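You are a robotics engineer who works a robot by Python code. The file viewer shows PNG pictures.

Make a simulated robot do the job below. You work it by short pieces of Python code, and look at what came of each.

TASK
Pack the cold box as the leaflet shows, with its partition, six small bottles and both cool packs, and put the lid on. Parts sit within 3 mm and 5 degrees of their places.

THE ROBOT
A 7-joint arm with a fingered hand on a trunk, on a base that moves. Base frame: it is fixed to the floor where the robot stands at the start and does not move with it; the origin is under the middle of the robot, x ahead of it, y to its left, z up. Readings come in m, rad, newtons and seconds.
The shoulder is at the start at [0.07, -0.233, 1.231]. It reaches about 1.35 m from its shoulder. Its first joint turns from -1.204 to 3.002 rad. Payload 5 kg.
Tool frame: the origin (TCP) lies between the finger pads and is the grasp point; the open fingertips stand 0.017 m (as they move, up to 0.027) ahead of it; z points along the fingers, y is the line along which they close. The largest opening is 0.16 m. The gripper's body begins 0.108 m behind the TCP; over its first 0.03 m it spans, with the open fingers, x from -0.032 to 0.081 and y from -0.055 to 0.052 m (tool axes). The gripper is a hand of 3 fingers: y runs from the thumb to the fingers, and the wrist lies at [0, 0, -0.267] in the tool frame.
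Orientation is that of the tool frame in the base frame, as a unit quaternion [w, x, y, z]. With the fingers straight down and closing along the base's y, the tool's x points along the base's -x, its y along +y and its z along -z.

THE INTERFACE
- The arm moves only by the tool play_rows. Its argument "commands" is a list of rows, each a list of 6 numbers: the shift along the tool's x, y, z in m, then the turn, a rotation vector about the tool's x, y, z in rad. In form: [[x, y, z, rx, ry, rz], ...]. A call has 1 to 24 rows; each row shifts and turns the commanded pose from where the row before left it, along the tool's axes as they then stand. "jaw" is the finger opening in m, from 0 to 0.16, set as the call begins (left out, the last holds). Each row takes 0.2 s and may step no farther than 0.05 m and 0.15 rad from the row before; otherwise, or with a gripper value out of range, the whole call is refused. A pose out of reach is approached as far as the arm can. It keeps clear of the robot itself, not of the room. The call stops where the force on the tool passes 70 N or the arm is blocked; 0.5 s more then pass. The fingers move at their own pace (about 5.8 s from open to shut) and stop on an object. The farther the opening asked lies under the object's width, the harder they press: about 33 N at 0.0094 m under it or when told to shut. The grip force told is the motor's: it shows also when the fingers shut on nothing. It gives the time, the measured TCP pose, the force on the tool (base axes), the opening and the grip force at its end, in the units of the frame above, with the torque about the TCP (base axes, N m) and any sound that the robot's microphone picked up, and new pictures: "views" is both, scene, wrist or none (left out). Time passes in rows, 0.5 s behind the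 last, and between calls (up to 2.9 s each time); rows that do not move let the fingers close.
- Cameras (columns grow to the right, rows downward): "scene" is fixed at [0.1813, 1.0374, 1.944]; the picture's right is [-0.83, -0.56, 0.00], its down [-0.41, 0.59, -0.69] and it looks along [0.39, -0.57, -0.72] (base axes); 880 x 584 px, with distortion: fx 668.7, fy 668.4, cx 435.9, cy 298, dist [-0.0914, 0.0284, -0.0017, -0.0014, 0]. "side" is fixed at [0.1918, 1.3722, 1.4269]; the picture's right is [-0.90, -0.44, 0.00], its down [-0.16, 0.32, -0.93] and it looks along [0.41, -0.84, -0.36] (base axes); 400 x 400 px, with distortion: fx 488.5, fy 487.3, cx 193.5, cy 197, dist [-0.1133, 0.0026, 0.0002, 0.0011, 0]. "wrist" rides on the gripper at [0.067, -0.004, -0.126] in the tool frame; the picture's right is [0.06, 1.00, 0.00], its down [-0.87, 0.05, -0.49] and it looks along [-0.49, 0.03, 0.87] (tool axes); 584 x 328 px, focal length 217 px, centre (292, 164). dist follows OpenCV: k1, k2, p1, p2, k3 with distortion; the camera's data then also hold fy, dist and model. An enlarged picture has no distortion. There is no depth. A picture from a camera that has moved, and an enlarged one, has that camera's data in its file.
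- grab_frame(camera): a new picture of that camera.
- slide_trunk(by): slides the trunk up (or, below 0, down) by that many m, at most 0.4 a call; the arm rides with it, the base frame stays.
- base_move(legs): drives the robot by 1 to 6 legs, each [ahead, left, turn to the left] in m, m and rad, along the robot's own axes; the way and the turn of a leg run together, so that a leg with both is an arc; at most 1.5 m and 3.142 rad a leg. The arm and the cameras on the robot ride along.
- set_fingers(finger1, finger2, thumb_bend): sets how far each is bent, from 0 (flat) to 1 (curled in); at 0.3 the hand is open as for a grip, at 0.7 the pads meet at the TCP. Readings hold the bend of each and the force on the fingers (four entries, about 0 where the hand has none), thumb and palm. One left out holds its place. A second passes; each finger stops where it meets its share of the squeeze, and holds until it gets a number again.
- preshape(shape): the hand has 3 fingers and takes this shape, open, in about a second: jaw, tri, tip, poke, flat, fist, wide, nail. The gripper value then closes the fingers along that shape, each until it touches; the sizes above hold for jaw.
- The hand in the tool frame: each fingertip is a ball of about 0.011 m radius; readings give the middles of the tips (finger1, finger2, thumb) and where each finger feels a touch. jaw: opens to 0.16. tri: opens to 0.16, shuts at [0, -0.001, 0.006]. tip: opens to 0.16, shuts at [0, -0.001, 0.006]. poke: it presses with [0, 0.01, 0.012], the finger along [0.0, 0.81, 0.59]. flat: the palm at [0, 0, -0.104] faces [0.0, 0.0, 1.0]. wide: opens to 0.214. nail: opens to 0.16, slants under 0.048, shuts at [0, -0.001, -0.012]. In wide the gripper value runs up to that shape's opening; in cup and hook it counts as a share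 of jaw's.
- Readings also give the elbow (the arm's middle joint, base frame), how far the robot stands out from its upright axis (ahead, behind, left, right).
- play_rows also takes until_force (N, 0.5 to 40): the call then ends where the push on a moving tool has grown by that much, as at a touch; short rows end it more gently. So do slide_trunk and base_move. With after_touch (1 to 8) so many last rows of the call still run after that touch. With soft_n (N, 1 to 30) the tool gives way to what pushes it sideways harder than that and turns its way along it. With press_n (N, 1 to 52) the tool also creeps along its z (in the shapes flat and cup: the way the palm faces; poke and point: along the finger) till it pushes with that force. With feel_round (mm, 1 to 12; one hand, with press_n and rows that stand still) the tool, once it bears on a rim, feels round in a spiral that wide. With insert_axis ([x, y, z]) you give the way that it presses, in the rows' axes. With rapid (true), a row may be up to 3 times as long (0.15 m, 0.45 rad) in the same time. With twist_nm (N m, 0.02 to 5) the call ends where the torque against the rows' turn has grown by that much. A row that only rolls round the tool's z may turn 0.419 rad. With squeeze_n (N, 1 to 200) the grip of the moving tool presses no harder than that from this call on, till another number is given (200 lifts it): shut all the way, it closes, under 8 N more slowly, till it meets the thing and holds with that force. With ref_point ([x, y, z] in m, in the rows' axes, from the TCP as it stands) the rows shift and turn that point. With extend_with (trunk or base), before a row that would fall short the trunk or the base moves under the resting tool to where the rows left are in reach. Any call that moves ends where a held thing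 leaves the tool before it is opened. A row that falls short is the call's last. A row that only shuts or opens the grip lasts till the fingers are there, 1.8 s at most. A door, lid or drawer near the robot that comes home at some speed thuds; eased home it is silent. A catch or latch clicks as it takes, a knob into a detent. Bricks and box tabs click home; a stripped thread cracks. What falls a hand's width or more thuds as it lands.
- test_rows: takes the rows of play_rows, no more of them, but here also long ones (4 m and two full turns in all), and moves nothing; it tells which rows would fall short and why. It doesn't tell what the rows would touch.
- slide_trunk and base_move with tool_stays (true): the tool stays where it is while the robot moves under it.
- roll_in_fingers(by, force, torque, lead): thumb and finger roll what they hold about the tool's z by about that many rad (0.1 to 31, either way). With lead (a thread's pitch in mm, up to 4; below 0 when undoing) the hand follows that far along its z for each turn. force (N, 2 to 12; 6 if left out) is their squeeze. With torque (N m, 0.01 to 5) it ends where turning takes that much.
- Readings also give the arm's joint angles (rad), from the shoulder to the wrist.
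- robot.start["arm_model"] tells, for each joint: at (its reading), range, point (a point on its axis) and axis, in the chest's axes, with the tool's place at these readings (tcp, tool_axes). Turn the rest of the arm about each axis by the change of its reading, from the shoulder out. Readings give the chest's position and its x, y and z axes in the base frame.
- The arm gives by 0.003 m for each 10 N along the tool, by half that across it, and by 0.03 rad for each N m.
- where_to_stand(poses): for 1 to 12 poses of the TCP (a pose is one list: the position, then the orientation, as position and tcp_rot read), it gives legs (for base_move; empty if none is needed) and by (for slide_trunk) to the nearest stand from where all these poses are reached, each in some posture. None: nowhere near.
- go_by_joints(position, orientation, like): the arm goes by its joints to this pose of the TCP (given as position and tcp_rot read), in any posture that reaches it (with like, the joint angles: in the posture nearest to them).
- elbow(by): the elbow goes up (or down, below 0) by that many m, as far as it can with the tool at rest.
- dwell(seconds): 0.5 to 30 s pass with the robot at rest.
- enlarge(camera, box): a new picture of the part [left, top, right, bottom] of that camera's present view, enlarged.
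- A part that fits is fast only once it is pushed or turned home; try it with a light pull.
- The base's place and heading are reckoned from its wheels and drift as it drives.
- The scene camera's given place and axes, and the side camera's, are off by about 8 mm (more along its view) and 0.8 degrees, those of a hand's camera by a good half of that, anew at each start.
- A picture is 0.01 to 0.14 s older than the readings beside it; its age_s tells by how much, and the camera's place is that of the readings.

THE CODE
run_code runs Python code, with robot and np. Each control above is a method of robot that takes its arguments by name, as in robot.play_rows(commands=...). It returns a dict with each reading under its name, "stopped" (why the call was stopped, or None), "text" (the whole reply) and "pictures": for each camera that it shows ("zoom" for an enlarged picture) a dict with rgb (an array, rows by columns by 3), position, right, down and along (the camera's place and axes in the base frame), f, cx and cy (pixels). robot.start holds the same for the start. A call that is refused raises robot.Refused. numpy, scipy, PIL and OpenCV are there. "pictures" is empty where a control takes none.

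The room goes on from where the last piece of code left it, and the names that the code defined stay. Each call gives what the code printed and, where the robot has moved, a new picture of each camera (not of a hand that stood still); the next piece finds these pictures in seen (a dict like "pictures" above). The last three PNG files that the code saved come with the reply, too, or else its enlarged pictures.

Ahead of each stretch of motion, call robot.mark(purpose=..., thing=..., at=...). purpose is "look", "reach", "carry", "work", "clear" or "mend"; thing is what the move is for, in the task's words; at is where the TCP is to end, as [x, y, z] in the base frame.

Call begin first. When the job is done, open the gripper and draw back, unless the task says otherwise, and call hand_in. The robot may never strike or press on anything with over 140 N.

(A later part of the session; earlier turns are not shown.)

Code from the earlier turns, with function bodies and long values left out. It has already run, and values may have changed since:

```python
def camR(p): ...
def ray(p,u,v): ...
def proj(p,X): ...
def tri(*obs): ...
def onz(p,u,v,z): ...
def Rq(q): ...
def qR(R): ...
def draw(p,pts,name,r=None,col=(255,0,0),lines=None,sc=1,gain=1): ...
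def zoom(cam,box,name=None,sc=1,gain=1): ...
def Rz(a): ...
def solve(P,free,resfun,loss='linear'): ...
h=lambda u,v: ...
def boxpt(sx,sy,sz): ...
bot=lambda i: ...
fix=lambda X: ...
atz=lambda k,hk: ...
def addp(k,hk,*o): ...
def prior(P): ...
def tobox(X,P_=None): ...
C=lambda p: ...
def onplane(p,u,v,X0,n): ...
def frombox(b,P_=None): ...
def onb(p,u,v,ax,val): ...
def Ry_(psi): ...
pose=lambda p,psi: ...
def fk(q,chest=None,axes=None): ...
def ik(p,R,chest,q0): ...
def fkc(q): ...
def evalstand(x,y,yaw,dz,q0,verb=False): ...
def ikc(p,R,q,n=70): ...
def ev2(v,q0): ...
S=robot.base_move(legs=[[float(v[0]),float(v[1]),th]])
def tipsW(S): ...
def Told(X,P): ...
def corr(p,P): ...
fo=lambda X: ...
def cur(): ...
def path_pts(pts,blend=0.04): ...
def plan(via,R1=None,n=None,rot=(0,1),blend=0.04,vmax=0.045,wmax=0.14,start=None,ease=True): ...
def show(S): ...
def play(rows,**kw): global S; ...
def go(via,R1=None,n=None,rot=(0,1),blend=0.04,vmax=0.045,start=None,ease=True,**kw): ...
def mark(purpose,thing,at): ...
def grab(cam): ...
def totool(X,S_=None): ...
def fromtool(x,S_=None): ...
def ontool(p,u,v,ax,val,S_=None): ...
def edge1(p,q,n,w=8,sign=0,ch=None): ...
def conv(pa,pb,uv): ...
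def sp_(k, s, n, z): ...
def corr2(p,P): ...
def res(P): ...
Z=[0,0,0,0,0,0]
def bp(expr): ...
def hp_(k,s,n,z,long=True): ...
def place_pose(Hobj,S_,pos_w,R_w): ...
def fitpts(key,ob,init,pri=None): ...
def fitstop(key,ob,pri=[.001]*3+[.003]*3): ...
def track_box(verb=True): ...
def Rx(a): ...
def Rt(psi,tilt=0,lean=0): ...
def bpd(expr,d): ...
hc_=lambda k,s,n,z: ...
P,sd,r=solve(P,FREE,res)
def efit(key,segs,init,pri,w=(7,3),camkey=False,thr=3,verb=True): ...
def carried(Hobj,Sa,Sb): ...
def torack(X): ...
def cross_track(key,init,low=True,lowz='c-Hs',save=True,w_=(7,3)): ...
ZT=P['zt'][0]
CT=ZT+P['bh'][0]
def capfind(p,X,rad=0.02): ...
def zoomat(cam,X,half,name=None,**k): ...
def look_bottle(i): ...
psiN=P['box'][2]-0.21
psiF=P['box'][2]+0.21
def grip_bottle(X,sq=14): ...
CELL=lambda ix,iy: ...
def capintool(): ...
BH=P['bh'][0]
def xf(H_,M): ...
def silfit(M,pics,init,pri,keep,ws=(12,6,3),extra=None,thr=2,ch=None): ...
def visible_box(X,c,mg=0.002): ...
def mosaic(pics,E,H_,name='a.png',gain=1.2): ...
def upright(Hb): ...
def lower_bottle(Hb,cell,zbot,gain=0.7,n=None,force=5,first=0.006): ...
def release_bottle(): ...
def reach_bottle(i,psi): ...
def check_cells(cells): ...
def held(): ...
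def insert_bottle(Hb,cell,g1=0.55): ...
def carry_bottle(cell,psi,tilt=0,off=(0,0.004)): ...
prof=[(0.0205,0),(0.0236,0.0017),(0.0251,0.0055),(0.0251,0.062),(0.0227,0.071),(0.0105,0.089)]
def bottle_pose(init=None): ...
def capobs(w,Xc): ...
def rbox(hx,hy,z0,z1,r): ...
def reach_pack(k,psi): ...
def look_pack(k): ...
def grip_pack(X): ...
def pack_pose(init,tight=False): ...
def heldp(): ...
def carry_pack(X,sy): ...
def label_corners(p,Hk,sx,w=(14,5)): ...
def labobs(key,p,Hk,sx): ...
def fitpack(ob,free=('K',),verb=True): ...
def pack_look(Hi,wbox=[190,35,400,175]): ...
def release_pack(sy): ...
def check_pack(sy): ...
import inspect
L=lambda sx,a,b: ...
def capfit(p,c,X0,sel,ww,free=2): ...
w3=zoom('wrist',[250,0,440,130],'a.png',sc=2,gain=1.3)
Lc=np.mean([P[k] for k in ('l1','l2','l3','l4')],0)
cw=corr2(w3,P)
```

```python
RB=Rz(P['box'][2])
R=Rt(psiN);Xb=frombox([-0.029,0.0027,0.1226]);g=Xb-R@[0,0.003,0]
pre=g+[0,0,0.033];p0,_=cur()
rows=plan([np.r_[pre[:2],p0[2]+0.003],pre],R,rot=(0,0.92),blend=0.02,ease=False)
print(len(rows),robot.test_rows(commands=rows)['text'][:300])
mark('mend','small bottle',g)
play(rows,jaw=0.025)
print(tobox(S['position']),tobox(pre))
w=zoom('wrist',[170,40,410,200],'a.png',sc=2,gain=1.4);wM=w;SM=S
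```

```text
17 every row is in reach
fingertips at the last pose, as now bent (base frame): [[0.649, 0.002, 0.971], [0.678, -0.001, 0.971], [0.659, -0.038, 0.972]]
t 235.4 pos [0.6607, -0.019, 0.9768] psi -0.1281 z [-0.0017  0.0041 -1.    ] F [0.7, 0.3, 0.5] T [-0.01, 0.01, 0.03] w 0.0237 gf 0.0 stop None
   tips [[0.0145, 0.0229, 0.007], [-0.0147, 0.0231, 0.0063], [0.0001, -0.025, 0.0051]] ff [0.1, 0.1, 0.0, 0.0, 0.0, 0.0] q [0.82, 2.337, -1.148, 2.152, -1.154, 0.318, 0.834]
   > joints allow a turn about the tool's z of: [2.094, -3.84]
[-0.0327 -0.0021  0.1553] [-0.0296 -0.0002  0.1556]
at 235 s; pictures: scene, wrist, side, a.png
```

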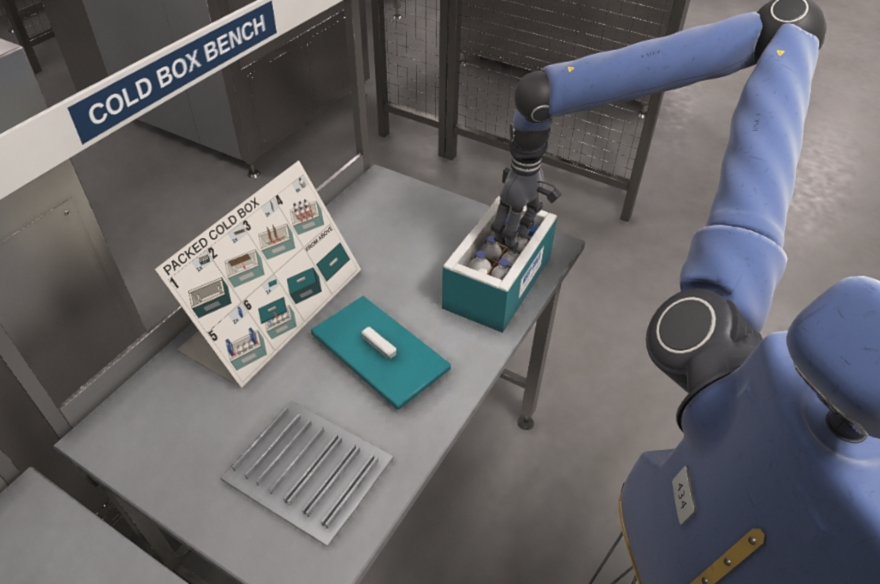

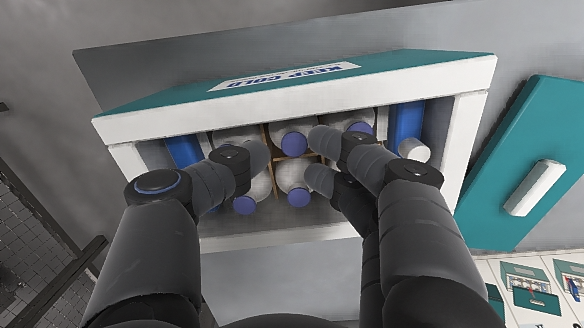

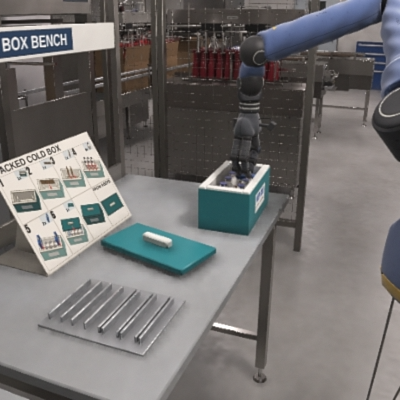

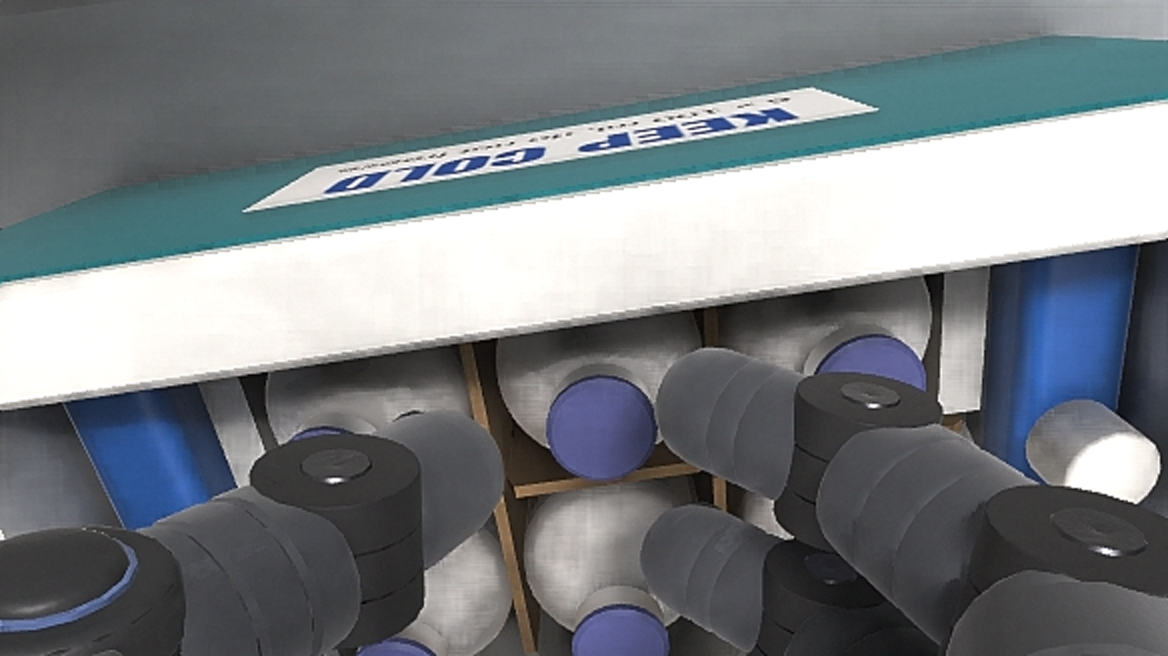

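```python
wL=zoom('wrist',[80,70,290,200]);wR=zoom('wrist',[310,30,520,170]);wQ=zoom('wrist',[170,100,330,260])
for p in (wM,wL,wR,wQ): p['stop']='stM'
segs=[(wM,bp('-0.026,-r0,rh'),bp('-0.004,-r0,rh'),8,None),(wM,bp('-0.026,-r1,rh'),bp('-0.006,-r1,rh'),8,None),
(wM,bp('-0.036,r0,rh'),bp('-0.007,r0,rh'),10,None),(wM,bp('-0.036,r1,rh'),bp('-0.007,r1,rh'),10,None),(wM,bp('-mo,r0,rh'),bp('-mo,r1,rh'),6,None),
(wM,bp('-0.077,-0.08,0.1278'),bp('-0.077,0.08,0.1278'),14,None)]
efit('stM',segs,np.zeros(6),[.001]*3+[.003]*3,w=(5,3),camkey=True)
cm=corr2(wM,P)
draw(cm,None,'a.png',lines=[(s_[1](P),s_[2](P)) for s_ in segs],sc=2,gain=1.2)
K=[bp(n)(P) for n in ['-ex,ey,rim','-ex,-ey,rim','-0.077,0.142,0.1278','-0.077,-0.142,0.1278','-0.077,0.142,0','-0.077,-0.142,0']]
draw(corr2(wL,P),K,'b.png',sc=2);draw(corr2(wR,P),K,'c.png',sc=2)
Xc=frombox([-0.029,0.0027,0.1214]);o=capobs(wM,Xc);o3=capobs(w3,Xc)
print(tobox(onz(*o,Xc[2])),tobox(tri(o,o3)[0]),tri(o,o3)[1])
for c in [(1,0),(1,-1)]:
    Xc=frombox(CELL(*c)+[0,0,0.1214]);print(c,tobox(onz(*capobs(wQ,Xc),Xc[2])))
f=capfind(wM,frombox([-0.029,0.0027,0.1214]));Xraw=onz(C(wM),f[0],f[1],ZT+0.1214);print('raw',tobox(Xraw),totool(Xraw))
```

```text
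stM [ 0.0004 -0.0016 -0.0009  0.0086 -0.0034 -0.0008] n 57 med 0.38
[-0.029   0.0022  0.1214] [-0.0292  0.0026  0.1217] [0.0004, 0.0004]
(1, 0) [ 0.0274 -0.0014  0.1214]
(1, -1) [ 0.0286 -0.056   0.1214]
raw [-0.0294  0.0011  0.1214] [-0.0027  0.0038  0.0339]
at 235 s; pictures: a.png, b.png, c.png
```

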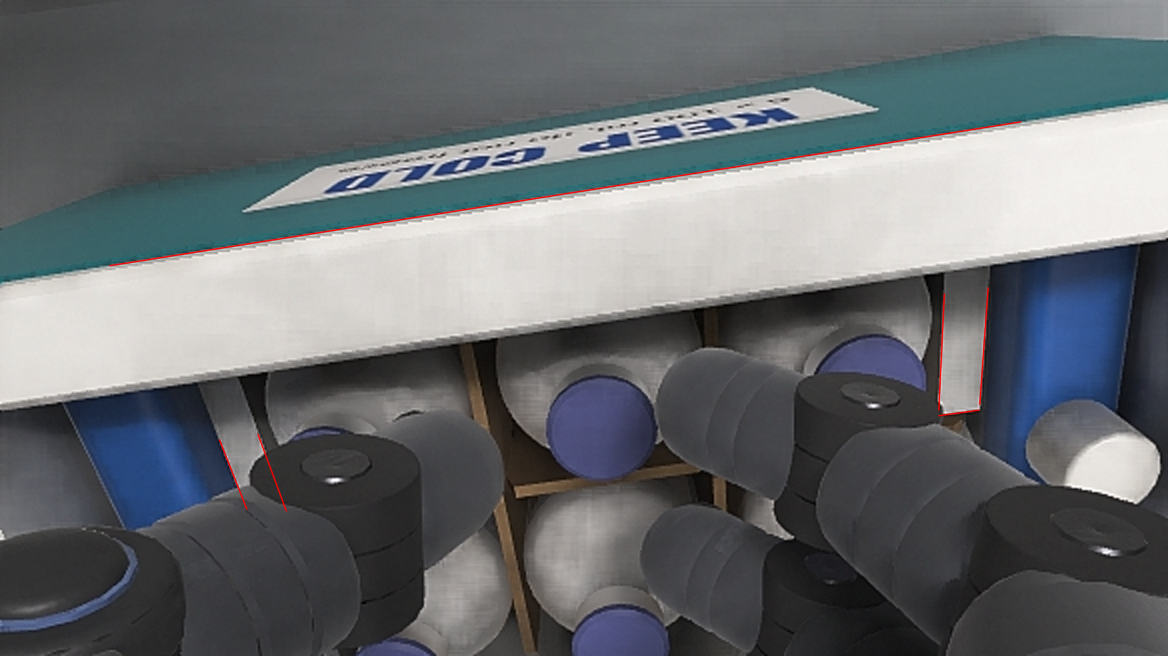

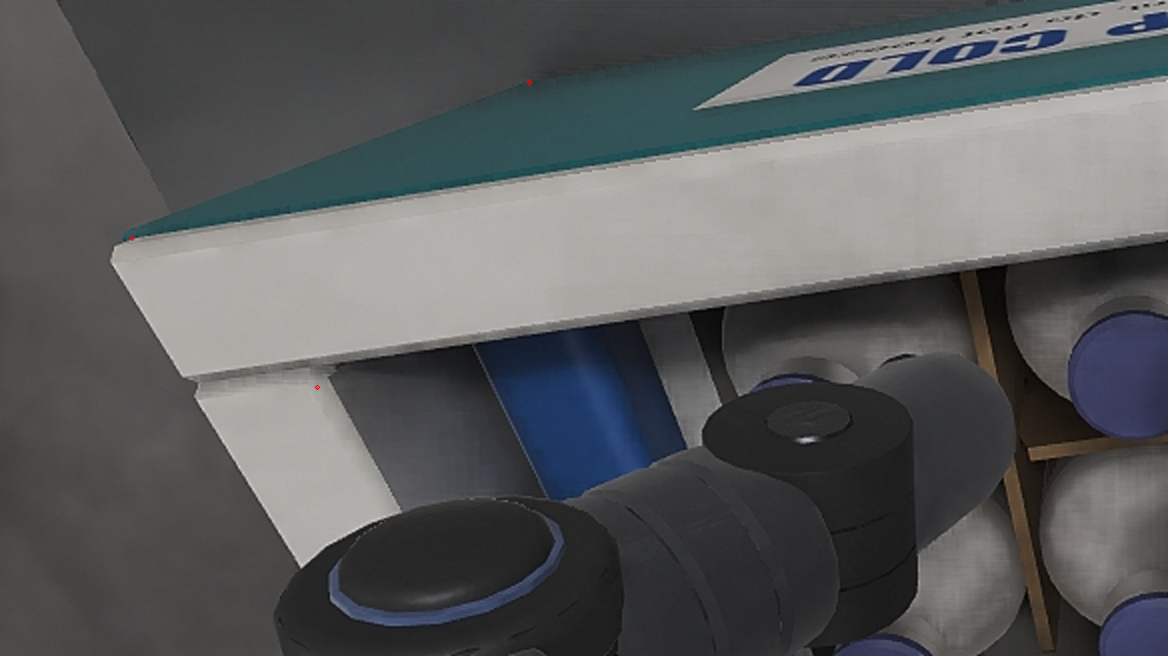

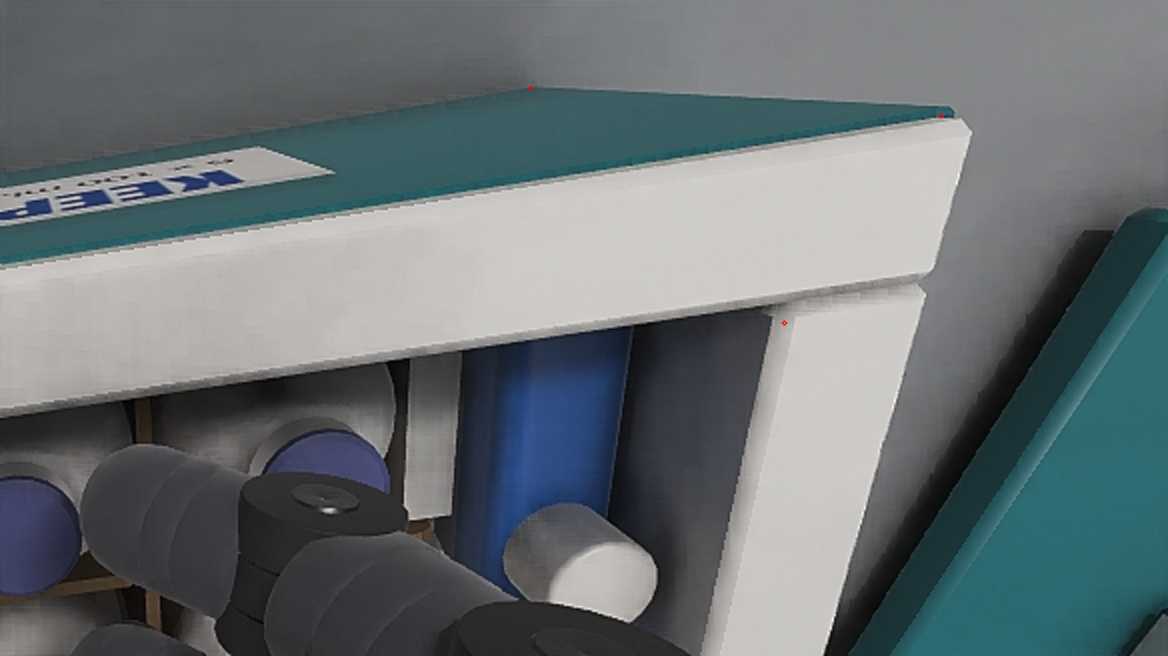

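```python
wP=zoom('wrist',[375,115,450,175]);wP['stop']='stM'
x,n,m=capfit(wP,corr2(wP,P),frombox([-0.002,0.1066,0.124]),lambda a,dz:(dz>-.01 and (-50<a<=90)) or (dz<-.01 and (a<-70 or a>150)),(7.5,3.5));print('pack2',tobox(x[:3]),x[3],n,m)
p0,R=cur();g=Xraw-R@[0,0.003,0];g[2]=ZT+0.1232
g[:2]=p0[:2]+0.9*(g[:2]-p0[:2])
mark('mend','small bottle',g)
go([np.r_[g[:2],p0[2]-0.007],g],None,n=5,blend=0.004,ease=False,until_force=4)
print(tobox(S['position']),tobox(g))
w=zoom('wrist',[200,80,400,200],'a.png',sc=2,gain=1.4);f=capfind(w,Xraw);print(totool(onz(C(w),f[0],f[1],ZT+0.1214)),f)
z=zoomat('scene',fromtool([0,0,0.01]),0.07,'b.png',gain=1.3);s=zoomat('side',fromtool([0,0,0.0]),0.06,'c.png',sc=2,gain=1.3)
```

```text
pack2 [-0.0026  0.1072  0.124 ] 0.009964097709734695 49 0.2141192669866406
t 237.2 pos [0.6634, -0.0181, 0.9446] psi -0.1261 z [-0.0019  0.0021 -1.    ] F [-0.3, 0.4, -0.4] T [-0.02, -0.02, 0.01] w 0.0237 gf 0.1 stop None
   tips [[0.0145, 0.0229, 0.007], [-0.0147, 0.0231, 0.0063], [0.0001, -0.025, 0.0051]] ff [0.0, 0.1, 0.1, 0.0, 0.0, 0.1] q [0.826, 2.304, -1.203, 2.15, -1.117, 0.269, 0.84]
   > joints allow a turn about the tool's z of: [2.094, -3.84]
[-0.03   -0.0014  0.1231] [-0.0303 -0.0018  0.1232]
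[-0.0007  0.0035  0.0017] (np.float64(275.0001755926251), np.float64(214.26935908691834), 5695)
at 237 s; pictures: scene, wrist, side, a.png, b.png, c.png
```

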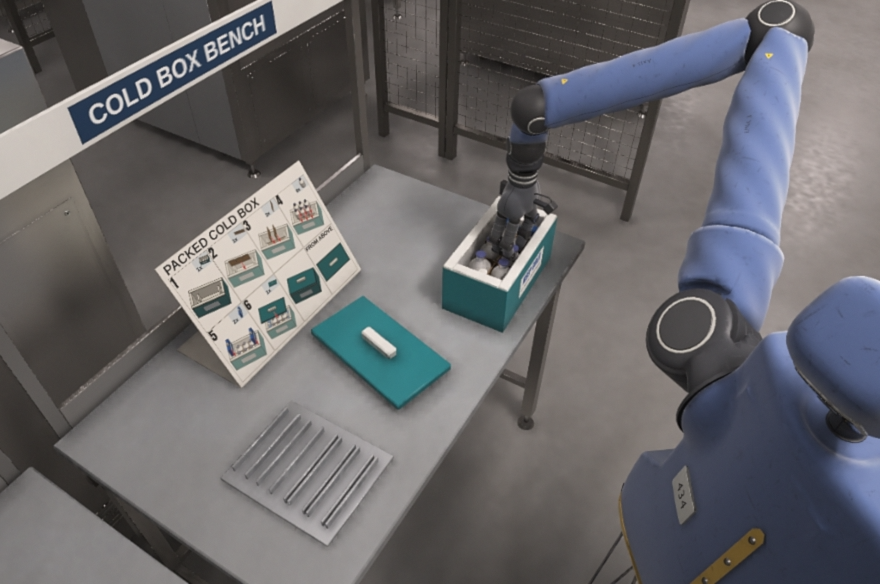

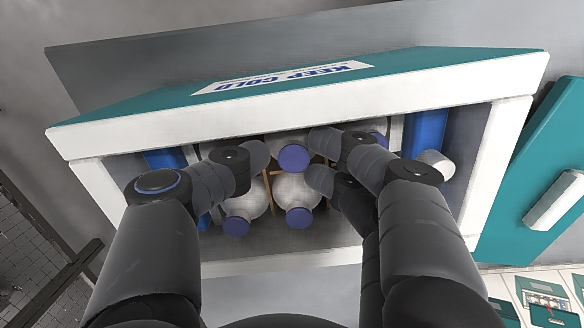

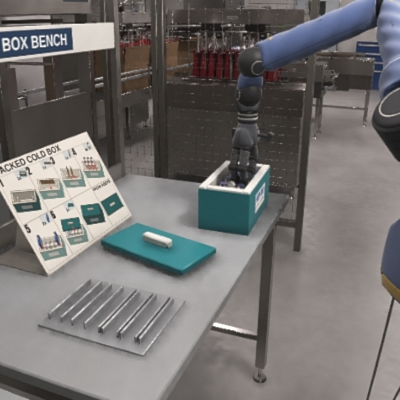

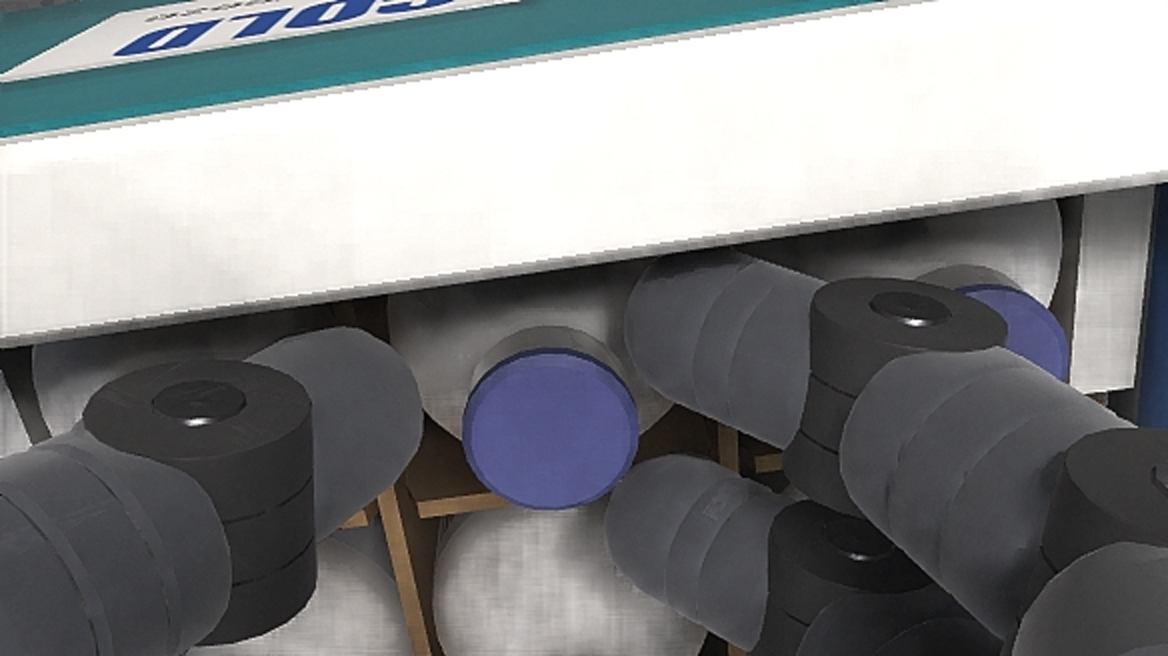

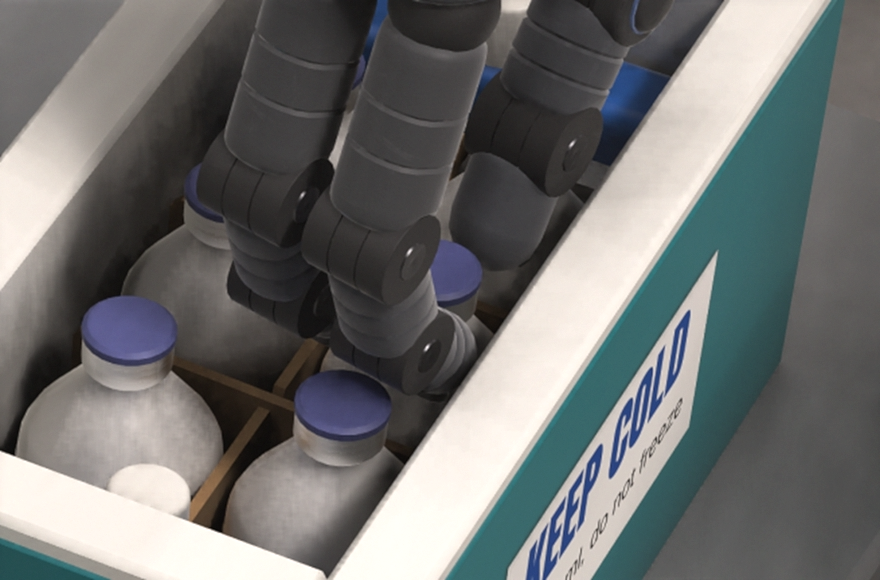

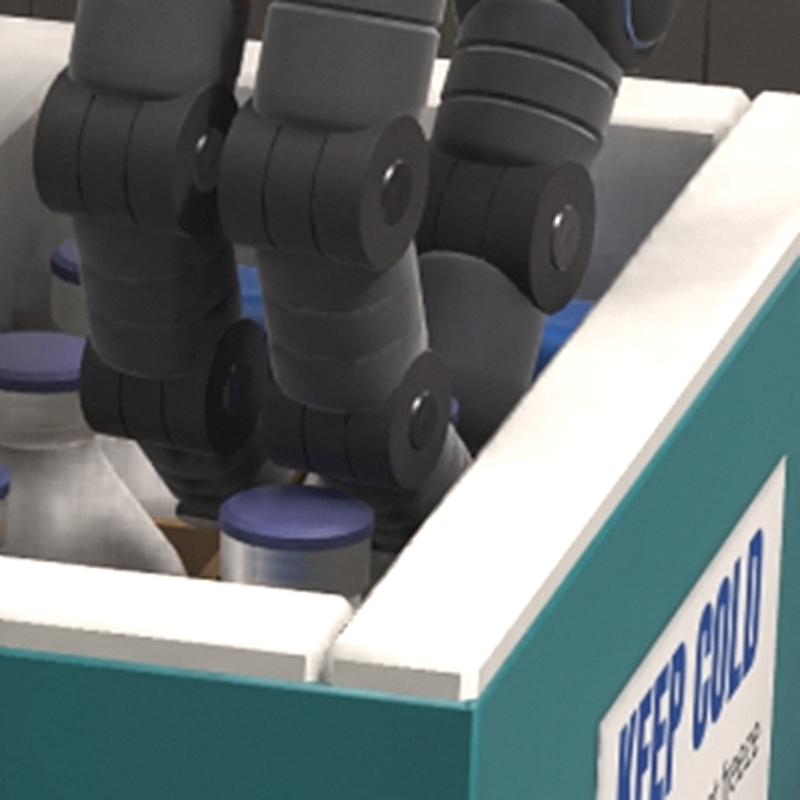

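```python
wN0=zoom('wrist',[200,90,420,240]);SN0=S
zN0=zoomat('scene',frombox([-0.028,0,0.11]),0.05)
play([Z]*3,jaw=0.0,squeeze_n=14)
if held():
    p0,R=cur();t=p0+RB@[0.0007,-0.0018,0.003]
    go([p0+[0,0,0.002],t],None,n=2,blend=0.001)
print(tobox(S['position']))
def bcheck(key):
    w=zoom('wrist',[165,90,425,240],'a.png',sc=2,gain=1.4);w['stop']=key
    ob=[]
    for Xb in ([0.0272,-0.0014,0.1214],[0.0285,-0.0558,0.1214]):
        o=capobs(w,frombox(Xb));ob.append((w,(lambda P,Xb=Xb:frombox(Xb,P)),o[1],o[2]))
    fitstop(key,ob*4)
    zc=ZT+0.1214+(S['position'][2]-SN0['position'][2])*held()
    Xc=np.r_[fromtool([0,0.004,0])[:2],zc] if held() else frombox([-0.028,0,0.1214]);o=capobs(w,Xc);print('cap',tobox(onz(*o,zc)))
    z=zoomat('scene',frombox([-0.028,0,0.11]),0.05,'b.png',gain=1.4);return w,z
w,z=bcheck('stN1');draw(zN0,None,'c.png',gain=1.4)
```

```text
t 238.6 pos [0.6631, -0.0184, 0.9443] psi -0.1261 z [-0.0019  0.0021 -1.    ] F [-0.6, 0.2, -0.3] T [-0.01, 0.01, 0.0] w 0.0116 gf 13.9 stop None
   tips [[0.0153, 0.0155, 0.0063], [-0.0153, 0.0138, 0.0063], [-0.0001, -0.0161, 0.0041]] ff [8.1, 6.0, 0.0, 0.0, 11.5, 0.1] q [0.826, 2.306, -1.204, 2.15, -1.117, 0.269, 0.84]
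   > mean force: [0.03, 0.06, -0.04]
   > touch: [[0.0088, 0.0108, 0.0058], [-0.0079, 0.0081, 0.0072], [-0.0004, -0.007, 0.0046]]
   > joints allow a turn about the tool's z of: [2.094, -3.84]
t 239.5 pos [0.6643, -0.0199, 0.9487] psi -0.1261 z [-0.0019  0.0021 -1.    ] F [0.1, -0.7, -0.4] T [-0.03, 0.04, -0.01] w 0.0116 gf 13.9 stop None
   tips [[0.0153, 0.0155, 0.0063], [-0.0153, 0.0138, 0.0063], [-0.0001, -0.0161, 0.0041]] ff [8.1, 6.0, 0.0, 0.1, 11.4, 0.0] q [0.834, 2.306, -1.201, 2.147, -1.127, 0.271, 0.836]
   > touch: [[0.0085, 0.0104, 0.0057], [-0.0089, 0.0076, 0.0058], [-0.0006, -0.0066, 0.004]]
   > joints allow a turn about the tool's z of: [2.094, -3.84]
[-0.0292 -0.0033  0.1272]
stN1 [ 0.0013 -0.0002  0.0004 -0.0004 -0.0022  0.001 ] res [-0.  -0.2  0.3  0.2 -0.  -0.2  0.3  0.2 -0.  -0.2  0.3  0.2 -0.  -0.2  0.3  0.2  1.9 -0.3  0.5 -0.2 -1.1  0.5]
cap [-0.0287  0.0006  0.1255]
at 239 s; pictures: scene, wrist, side, a.png, b.png, c.png
```

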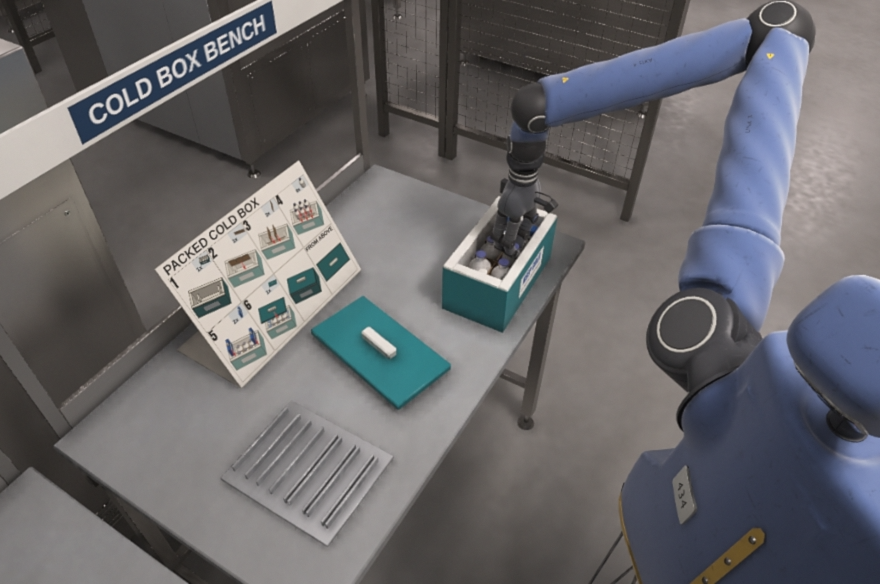

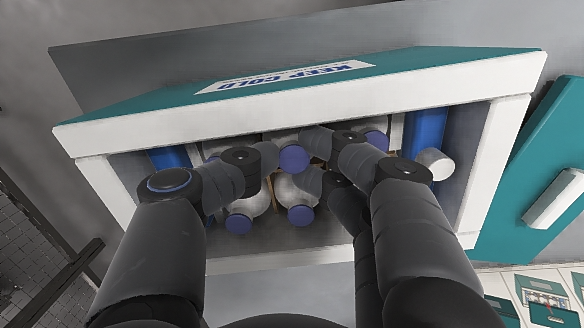

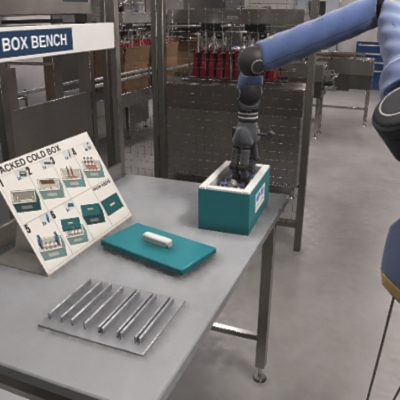

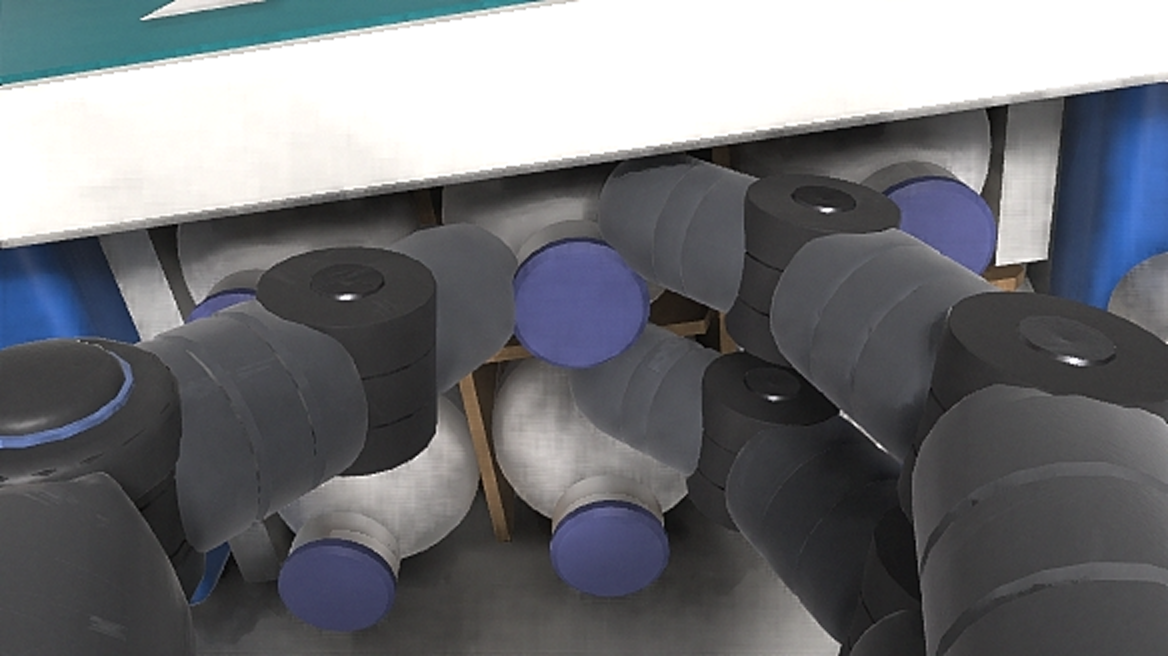

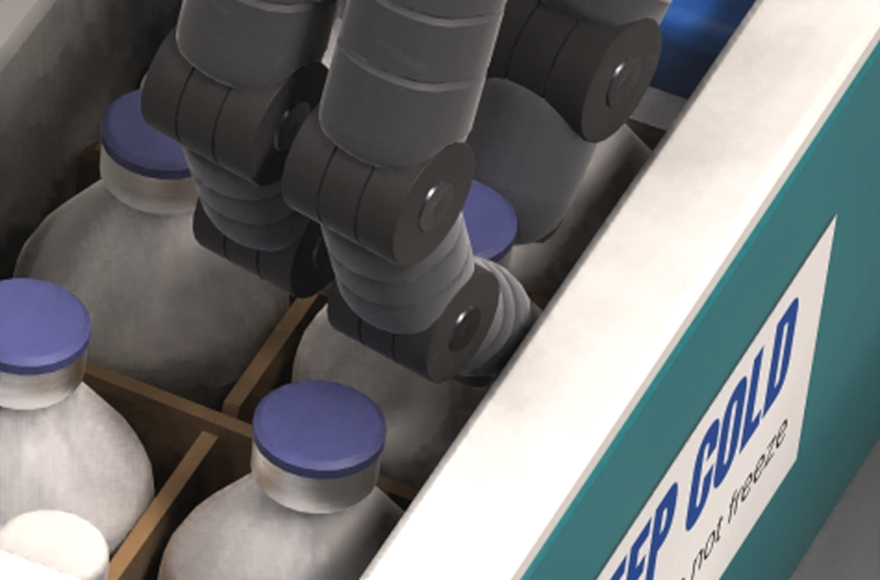

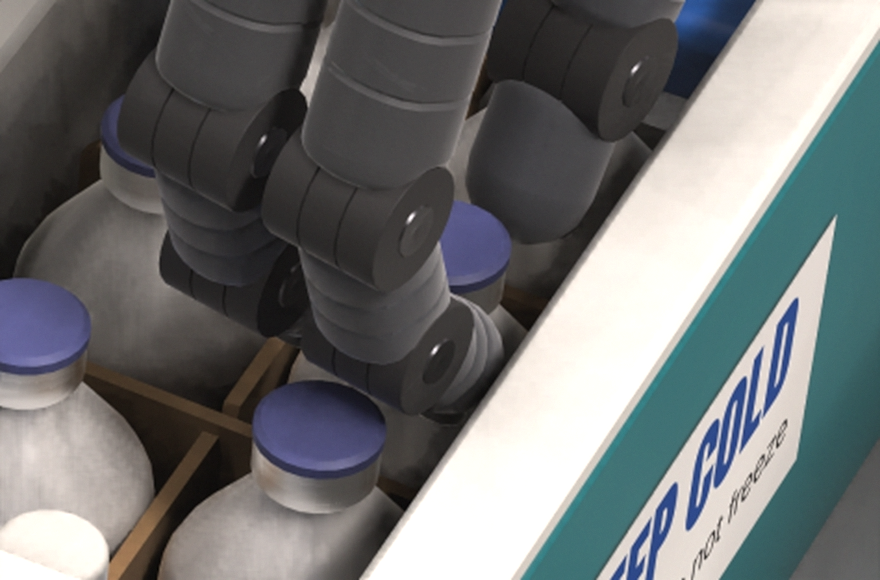

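```python
p0,R=cur();t=p0+RB@[0.0004,-0.0003,-0.0046]
go([t],None,n=2,until_force=5)
print(tobox(S['position']))
w,z=bcheck('stN2')
```

```text
t 240.2 pos [0.6644, -0.0213, 0.9437] psi -0.1281 z [-0.0019  0.0021 -1.    ] F [0.2, -1.1, 4.4] T [0.01, 0.03, 0.02] w 0.0117 gf 13.3 stop None
   tips [[0.0153, 0.0155, 0.0063], [-0.0159, 0.0138, 0.0053], [-0.0001, -0.0161, 0.0041]] ff [8.1, 6.4, 0.0, 0.0, 12.9, 0.1] q [0.834, 2.3, -1.21, 2.145, -1.122, 0.265, 0.834]
   > touch: [[0.0094, 0.0107, 0.0052], [-0.0085, 0.0092, 0.0048], [-0.0004, -0.0065, 0.004]]
   > joints allow a turn about the tool's z of: [2.094, -3.84]
[-0.0293 -0.0047  0.1222]
stN2 [ 0.0005 -0.0011  0.0002 -0.0019 -0.0008  0.0006] res [ 0.1 -0.4 -0.   0.1  0.1 -0.4 -0.   0.1  0.1 -0.4 -0.   0.1  0.1 -0.4 -0.   0.1  0.8 -1.7  0.3 -0.9 -0.4  0.3]
cap [-0.0279  0.0001  0.1205]
at 240 s; pictures: scene, wrist, side, a.png, b.png
```

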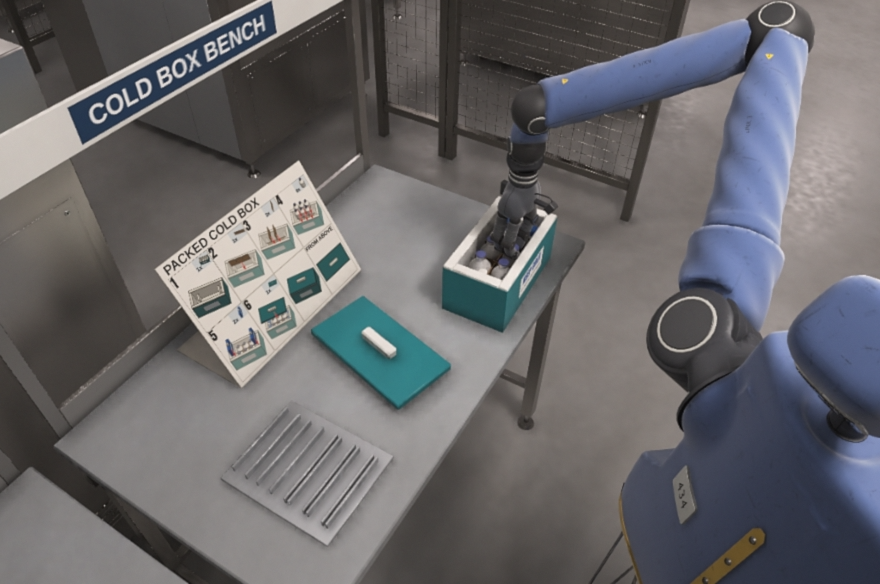

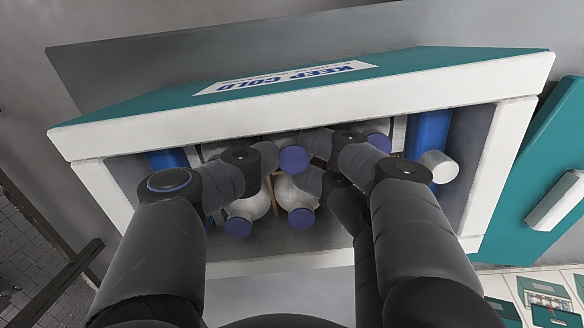

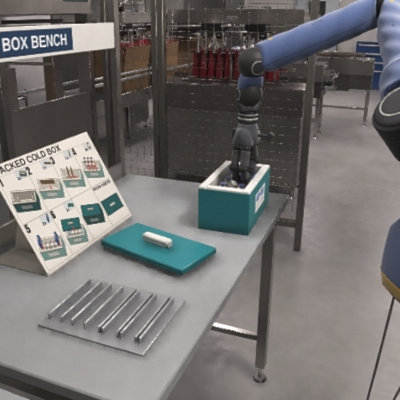

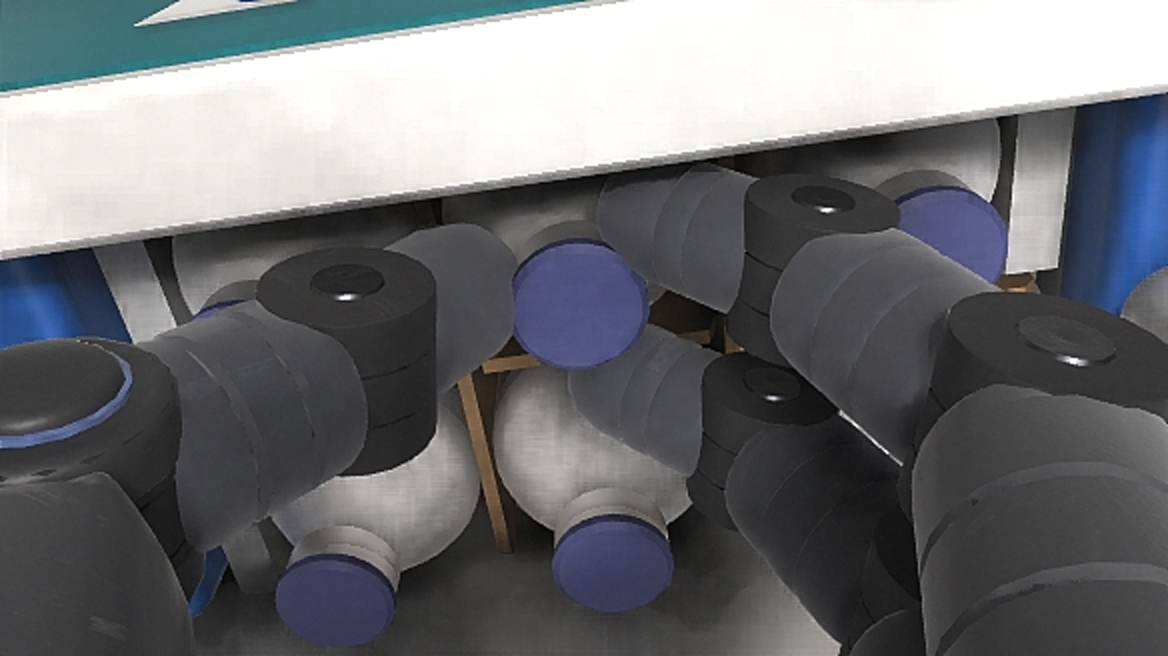

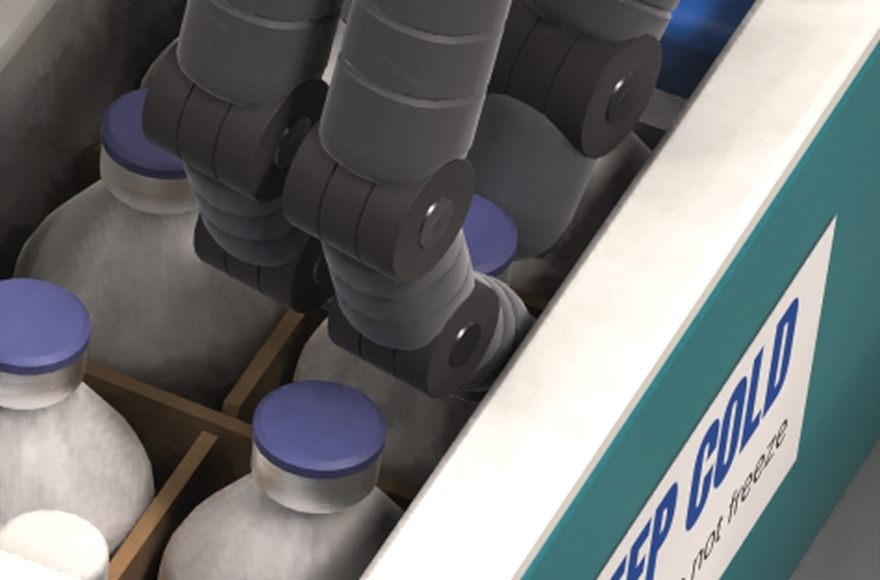

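```python
p0,R=cur();t=p0+[0,0,0.036]+R@[0,0.001,0];mark('clear','small bottle',t)
play([Z,Z]+plan([t],n=2),jaw=0.024)
w,z=bcheck('stN3');wO=w;SO=S
track_box()
```

```text
t 242.3 pos [0.6651, -0.0182, 0.9785] psi -0.1261 z [-0.0019  0.0021 -1.    ] F [0.4, -0.2, 0.7] T [0.03, -0.01, 0.01] w 0.0234 gf 0.1 stop None
   tips [[0.0156, 0.0225, 0.0062], [-0.015, 0.023, 0.0072], [0.0002, -0.0238, 0.0059]] ff [0.0, 0.0, 0.1, 0.0, 0.0, 0.1] q [0.819, 2.33, -1.143, 2.145, -1.157, 0.318, 0.833]
   > joints allow a turn about the tool's z of: [2.094, -3.84]
stN3 [ 0.0004 -0.0007 -0.0006 -0.0013 -0.0007 -0.0023] res [ 0.9  0.9 -0.9 -1.1  0.9  0.9 -0.9 -1.1  0.9  0.9 -0.9 -1.1  0.9  0.9 -0.9 -1.1  0.6 -1.  -0.9 -0.7 -0.3 -1.1]
cap [-0.0292 -0.0025  0.1214]
box [ 0.693  -0.0139  0.0856] moved [0.001  0.0002 0.0005] n 13 rms 0.39
at 242 s; pictures: scene, wrist, side, a.png, b.png
```

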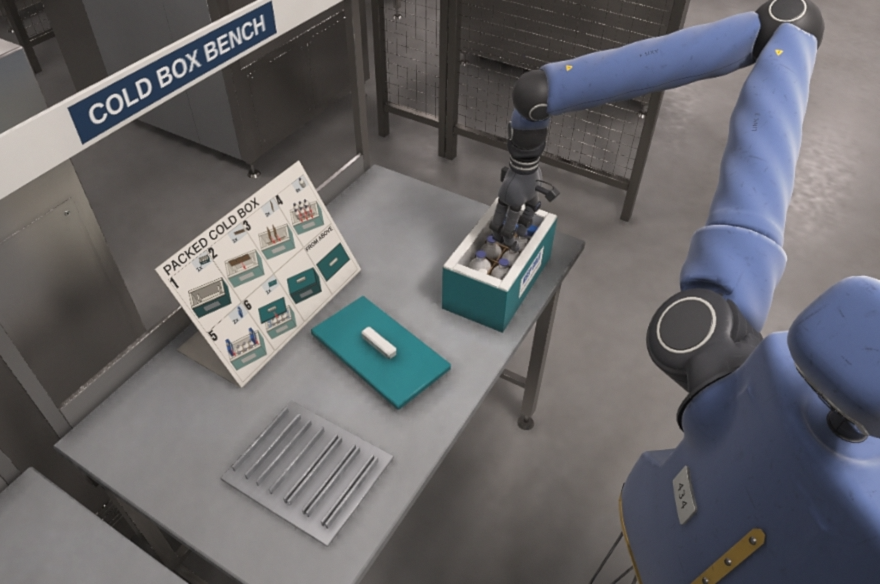

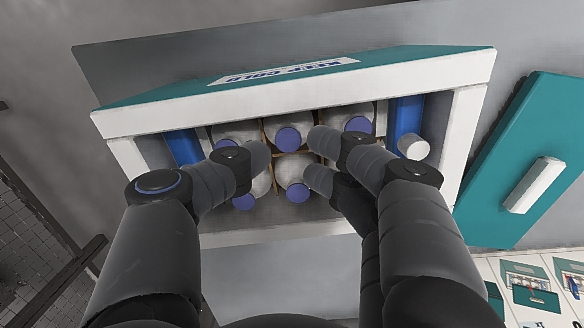

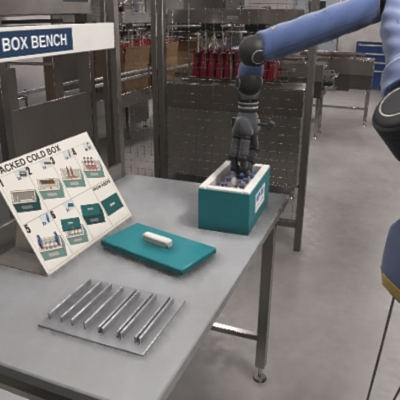

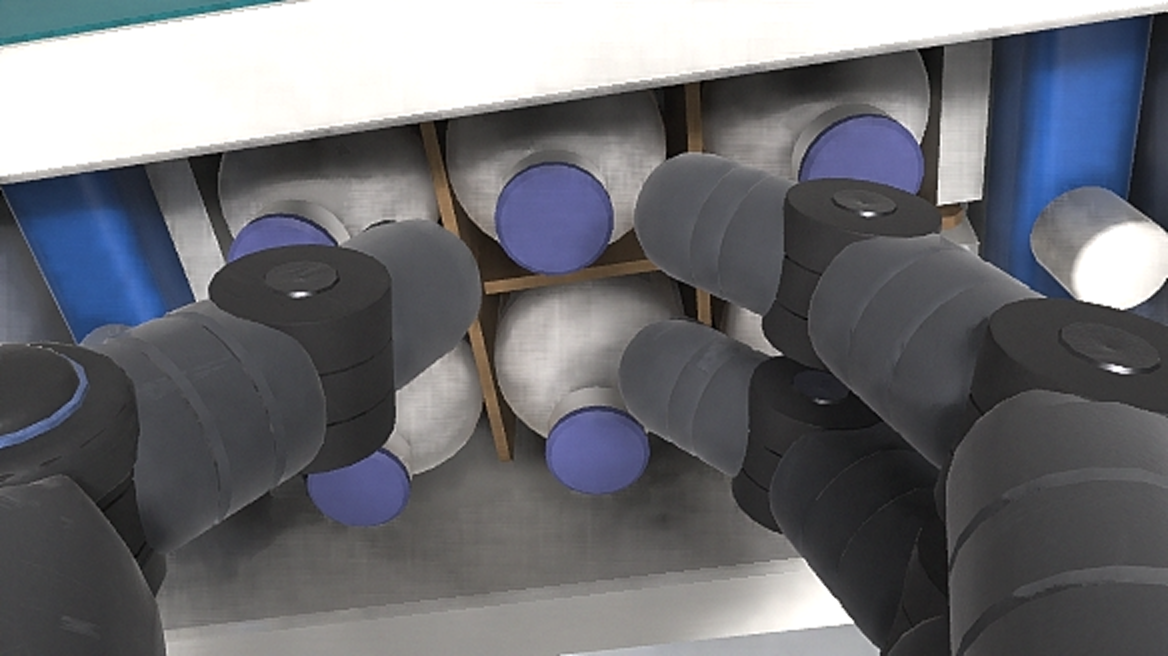

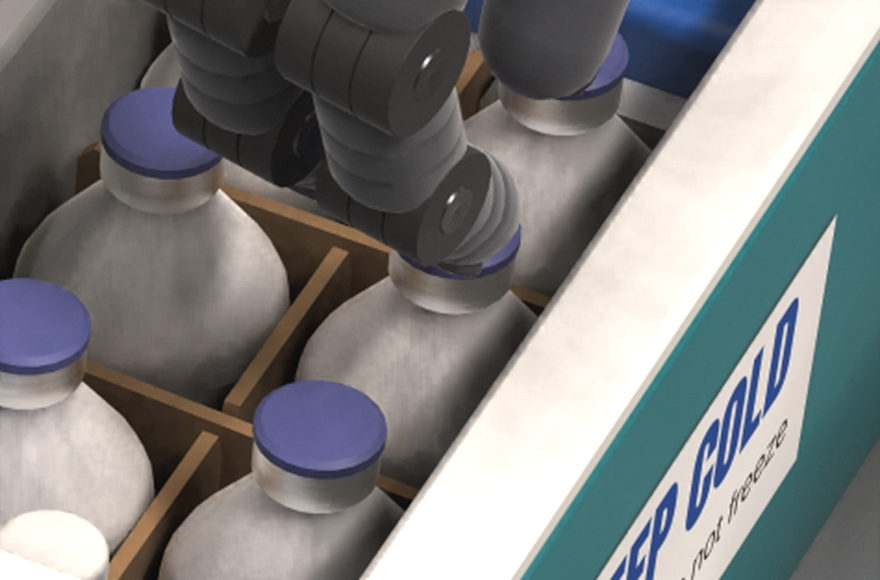

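```python
wO=zoom('wrist',[170,40,410,200]);wQ=zoom('wrist',[170,100,330,260]);wP=zoom('wrist',[375,110,450,170])
for p in (wO,wQ,wP): p['stop']='stO'
mk=lambda p:[(p,bp('-0.034,-r0,rh'),bp('-0.022,-r0,rh'),8,None),(p,bp('-0.034,-r1,rh'),bp('-0.006,-r1,rh'),8,None),
(p,bp('-0.036,r0,rh'),bp('-0.007,r0,rh'),10,None),(p,bp('-0.036,r1,rh'),bp('-0.007,r1,rh'),10,None),(p,bp('-mo,r0,rh'),bp('-mo,r1,rh'),6,None),
(p,bp('-0.077,-0.08,0.1278'),bp('-0.077,0.08,0.1278'),14,None)]
for p,k in ((wM,'stM'),(wO,'stO')):
    efit(k,mk(p),np.zeros(6),[.001]*3+[.003]*3,w=(5,3),camkey=True)
    Xc=frombox([-0.029,0.001,0.1214]);print(k,tobox(onz(*capobs(p,Xc),Xc[2])))
draw(corr2(wO,P),None,'a.png',lines=[(s_[1](P),s_[2](P)) for s_ in mk(wO)],sc=2,gain=1.2)
Xc=frombox(CELL(1,0)+[0,0,0.1214]);print(tobox(onz(*capobs(wQ,Xc),Xc[2])))
x,n,m=capfit(wP,corr2(wP,P),frombox([-0.002,0.1066,0.124]),lambda a,dz:(dz>-.01 and (-50<a<=110)) or (dz<-.01 and (a<-70 or a>150)),(7.5,3.5));print('pack2',tobox(x[:3]),x[3],n,m)
z=zoomat('scene',frombox([0,0,0.11]),0.14,'b.png',gain=1.3)
```

```text
stM [ 0.0003 -0.0015 -0.0011  0.0075 -0.004  -0.0021] n 60 med 0.36
stM [-0.0289  0.002   0.1214]
stO [-0.     -0.0015 -0.0017  0.0039 -0.0039 -0.0012] n 62 med 0.38
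stO [-0.029  -0.0025  0.1214]
[ 0.0274 -0.0016  0.1214]
pack2 [-0.0025  0.1073  0.124 ] 0.009988760184035621 57 0.19329476942634288
at 242 s; pictures: a.png, b.png
```

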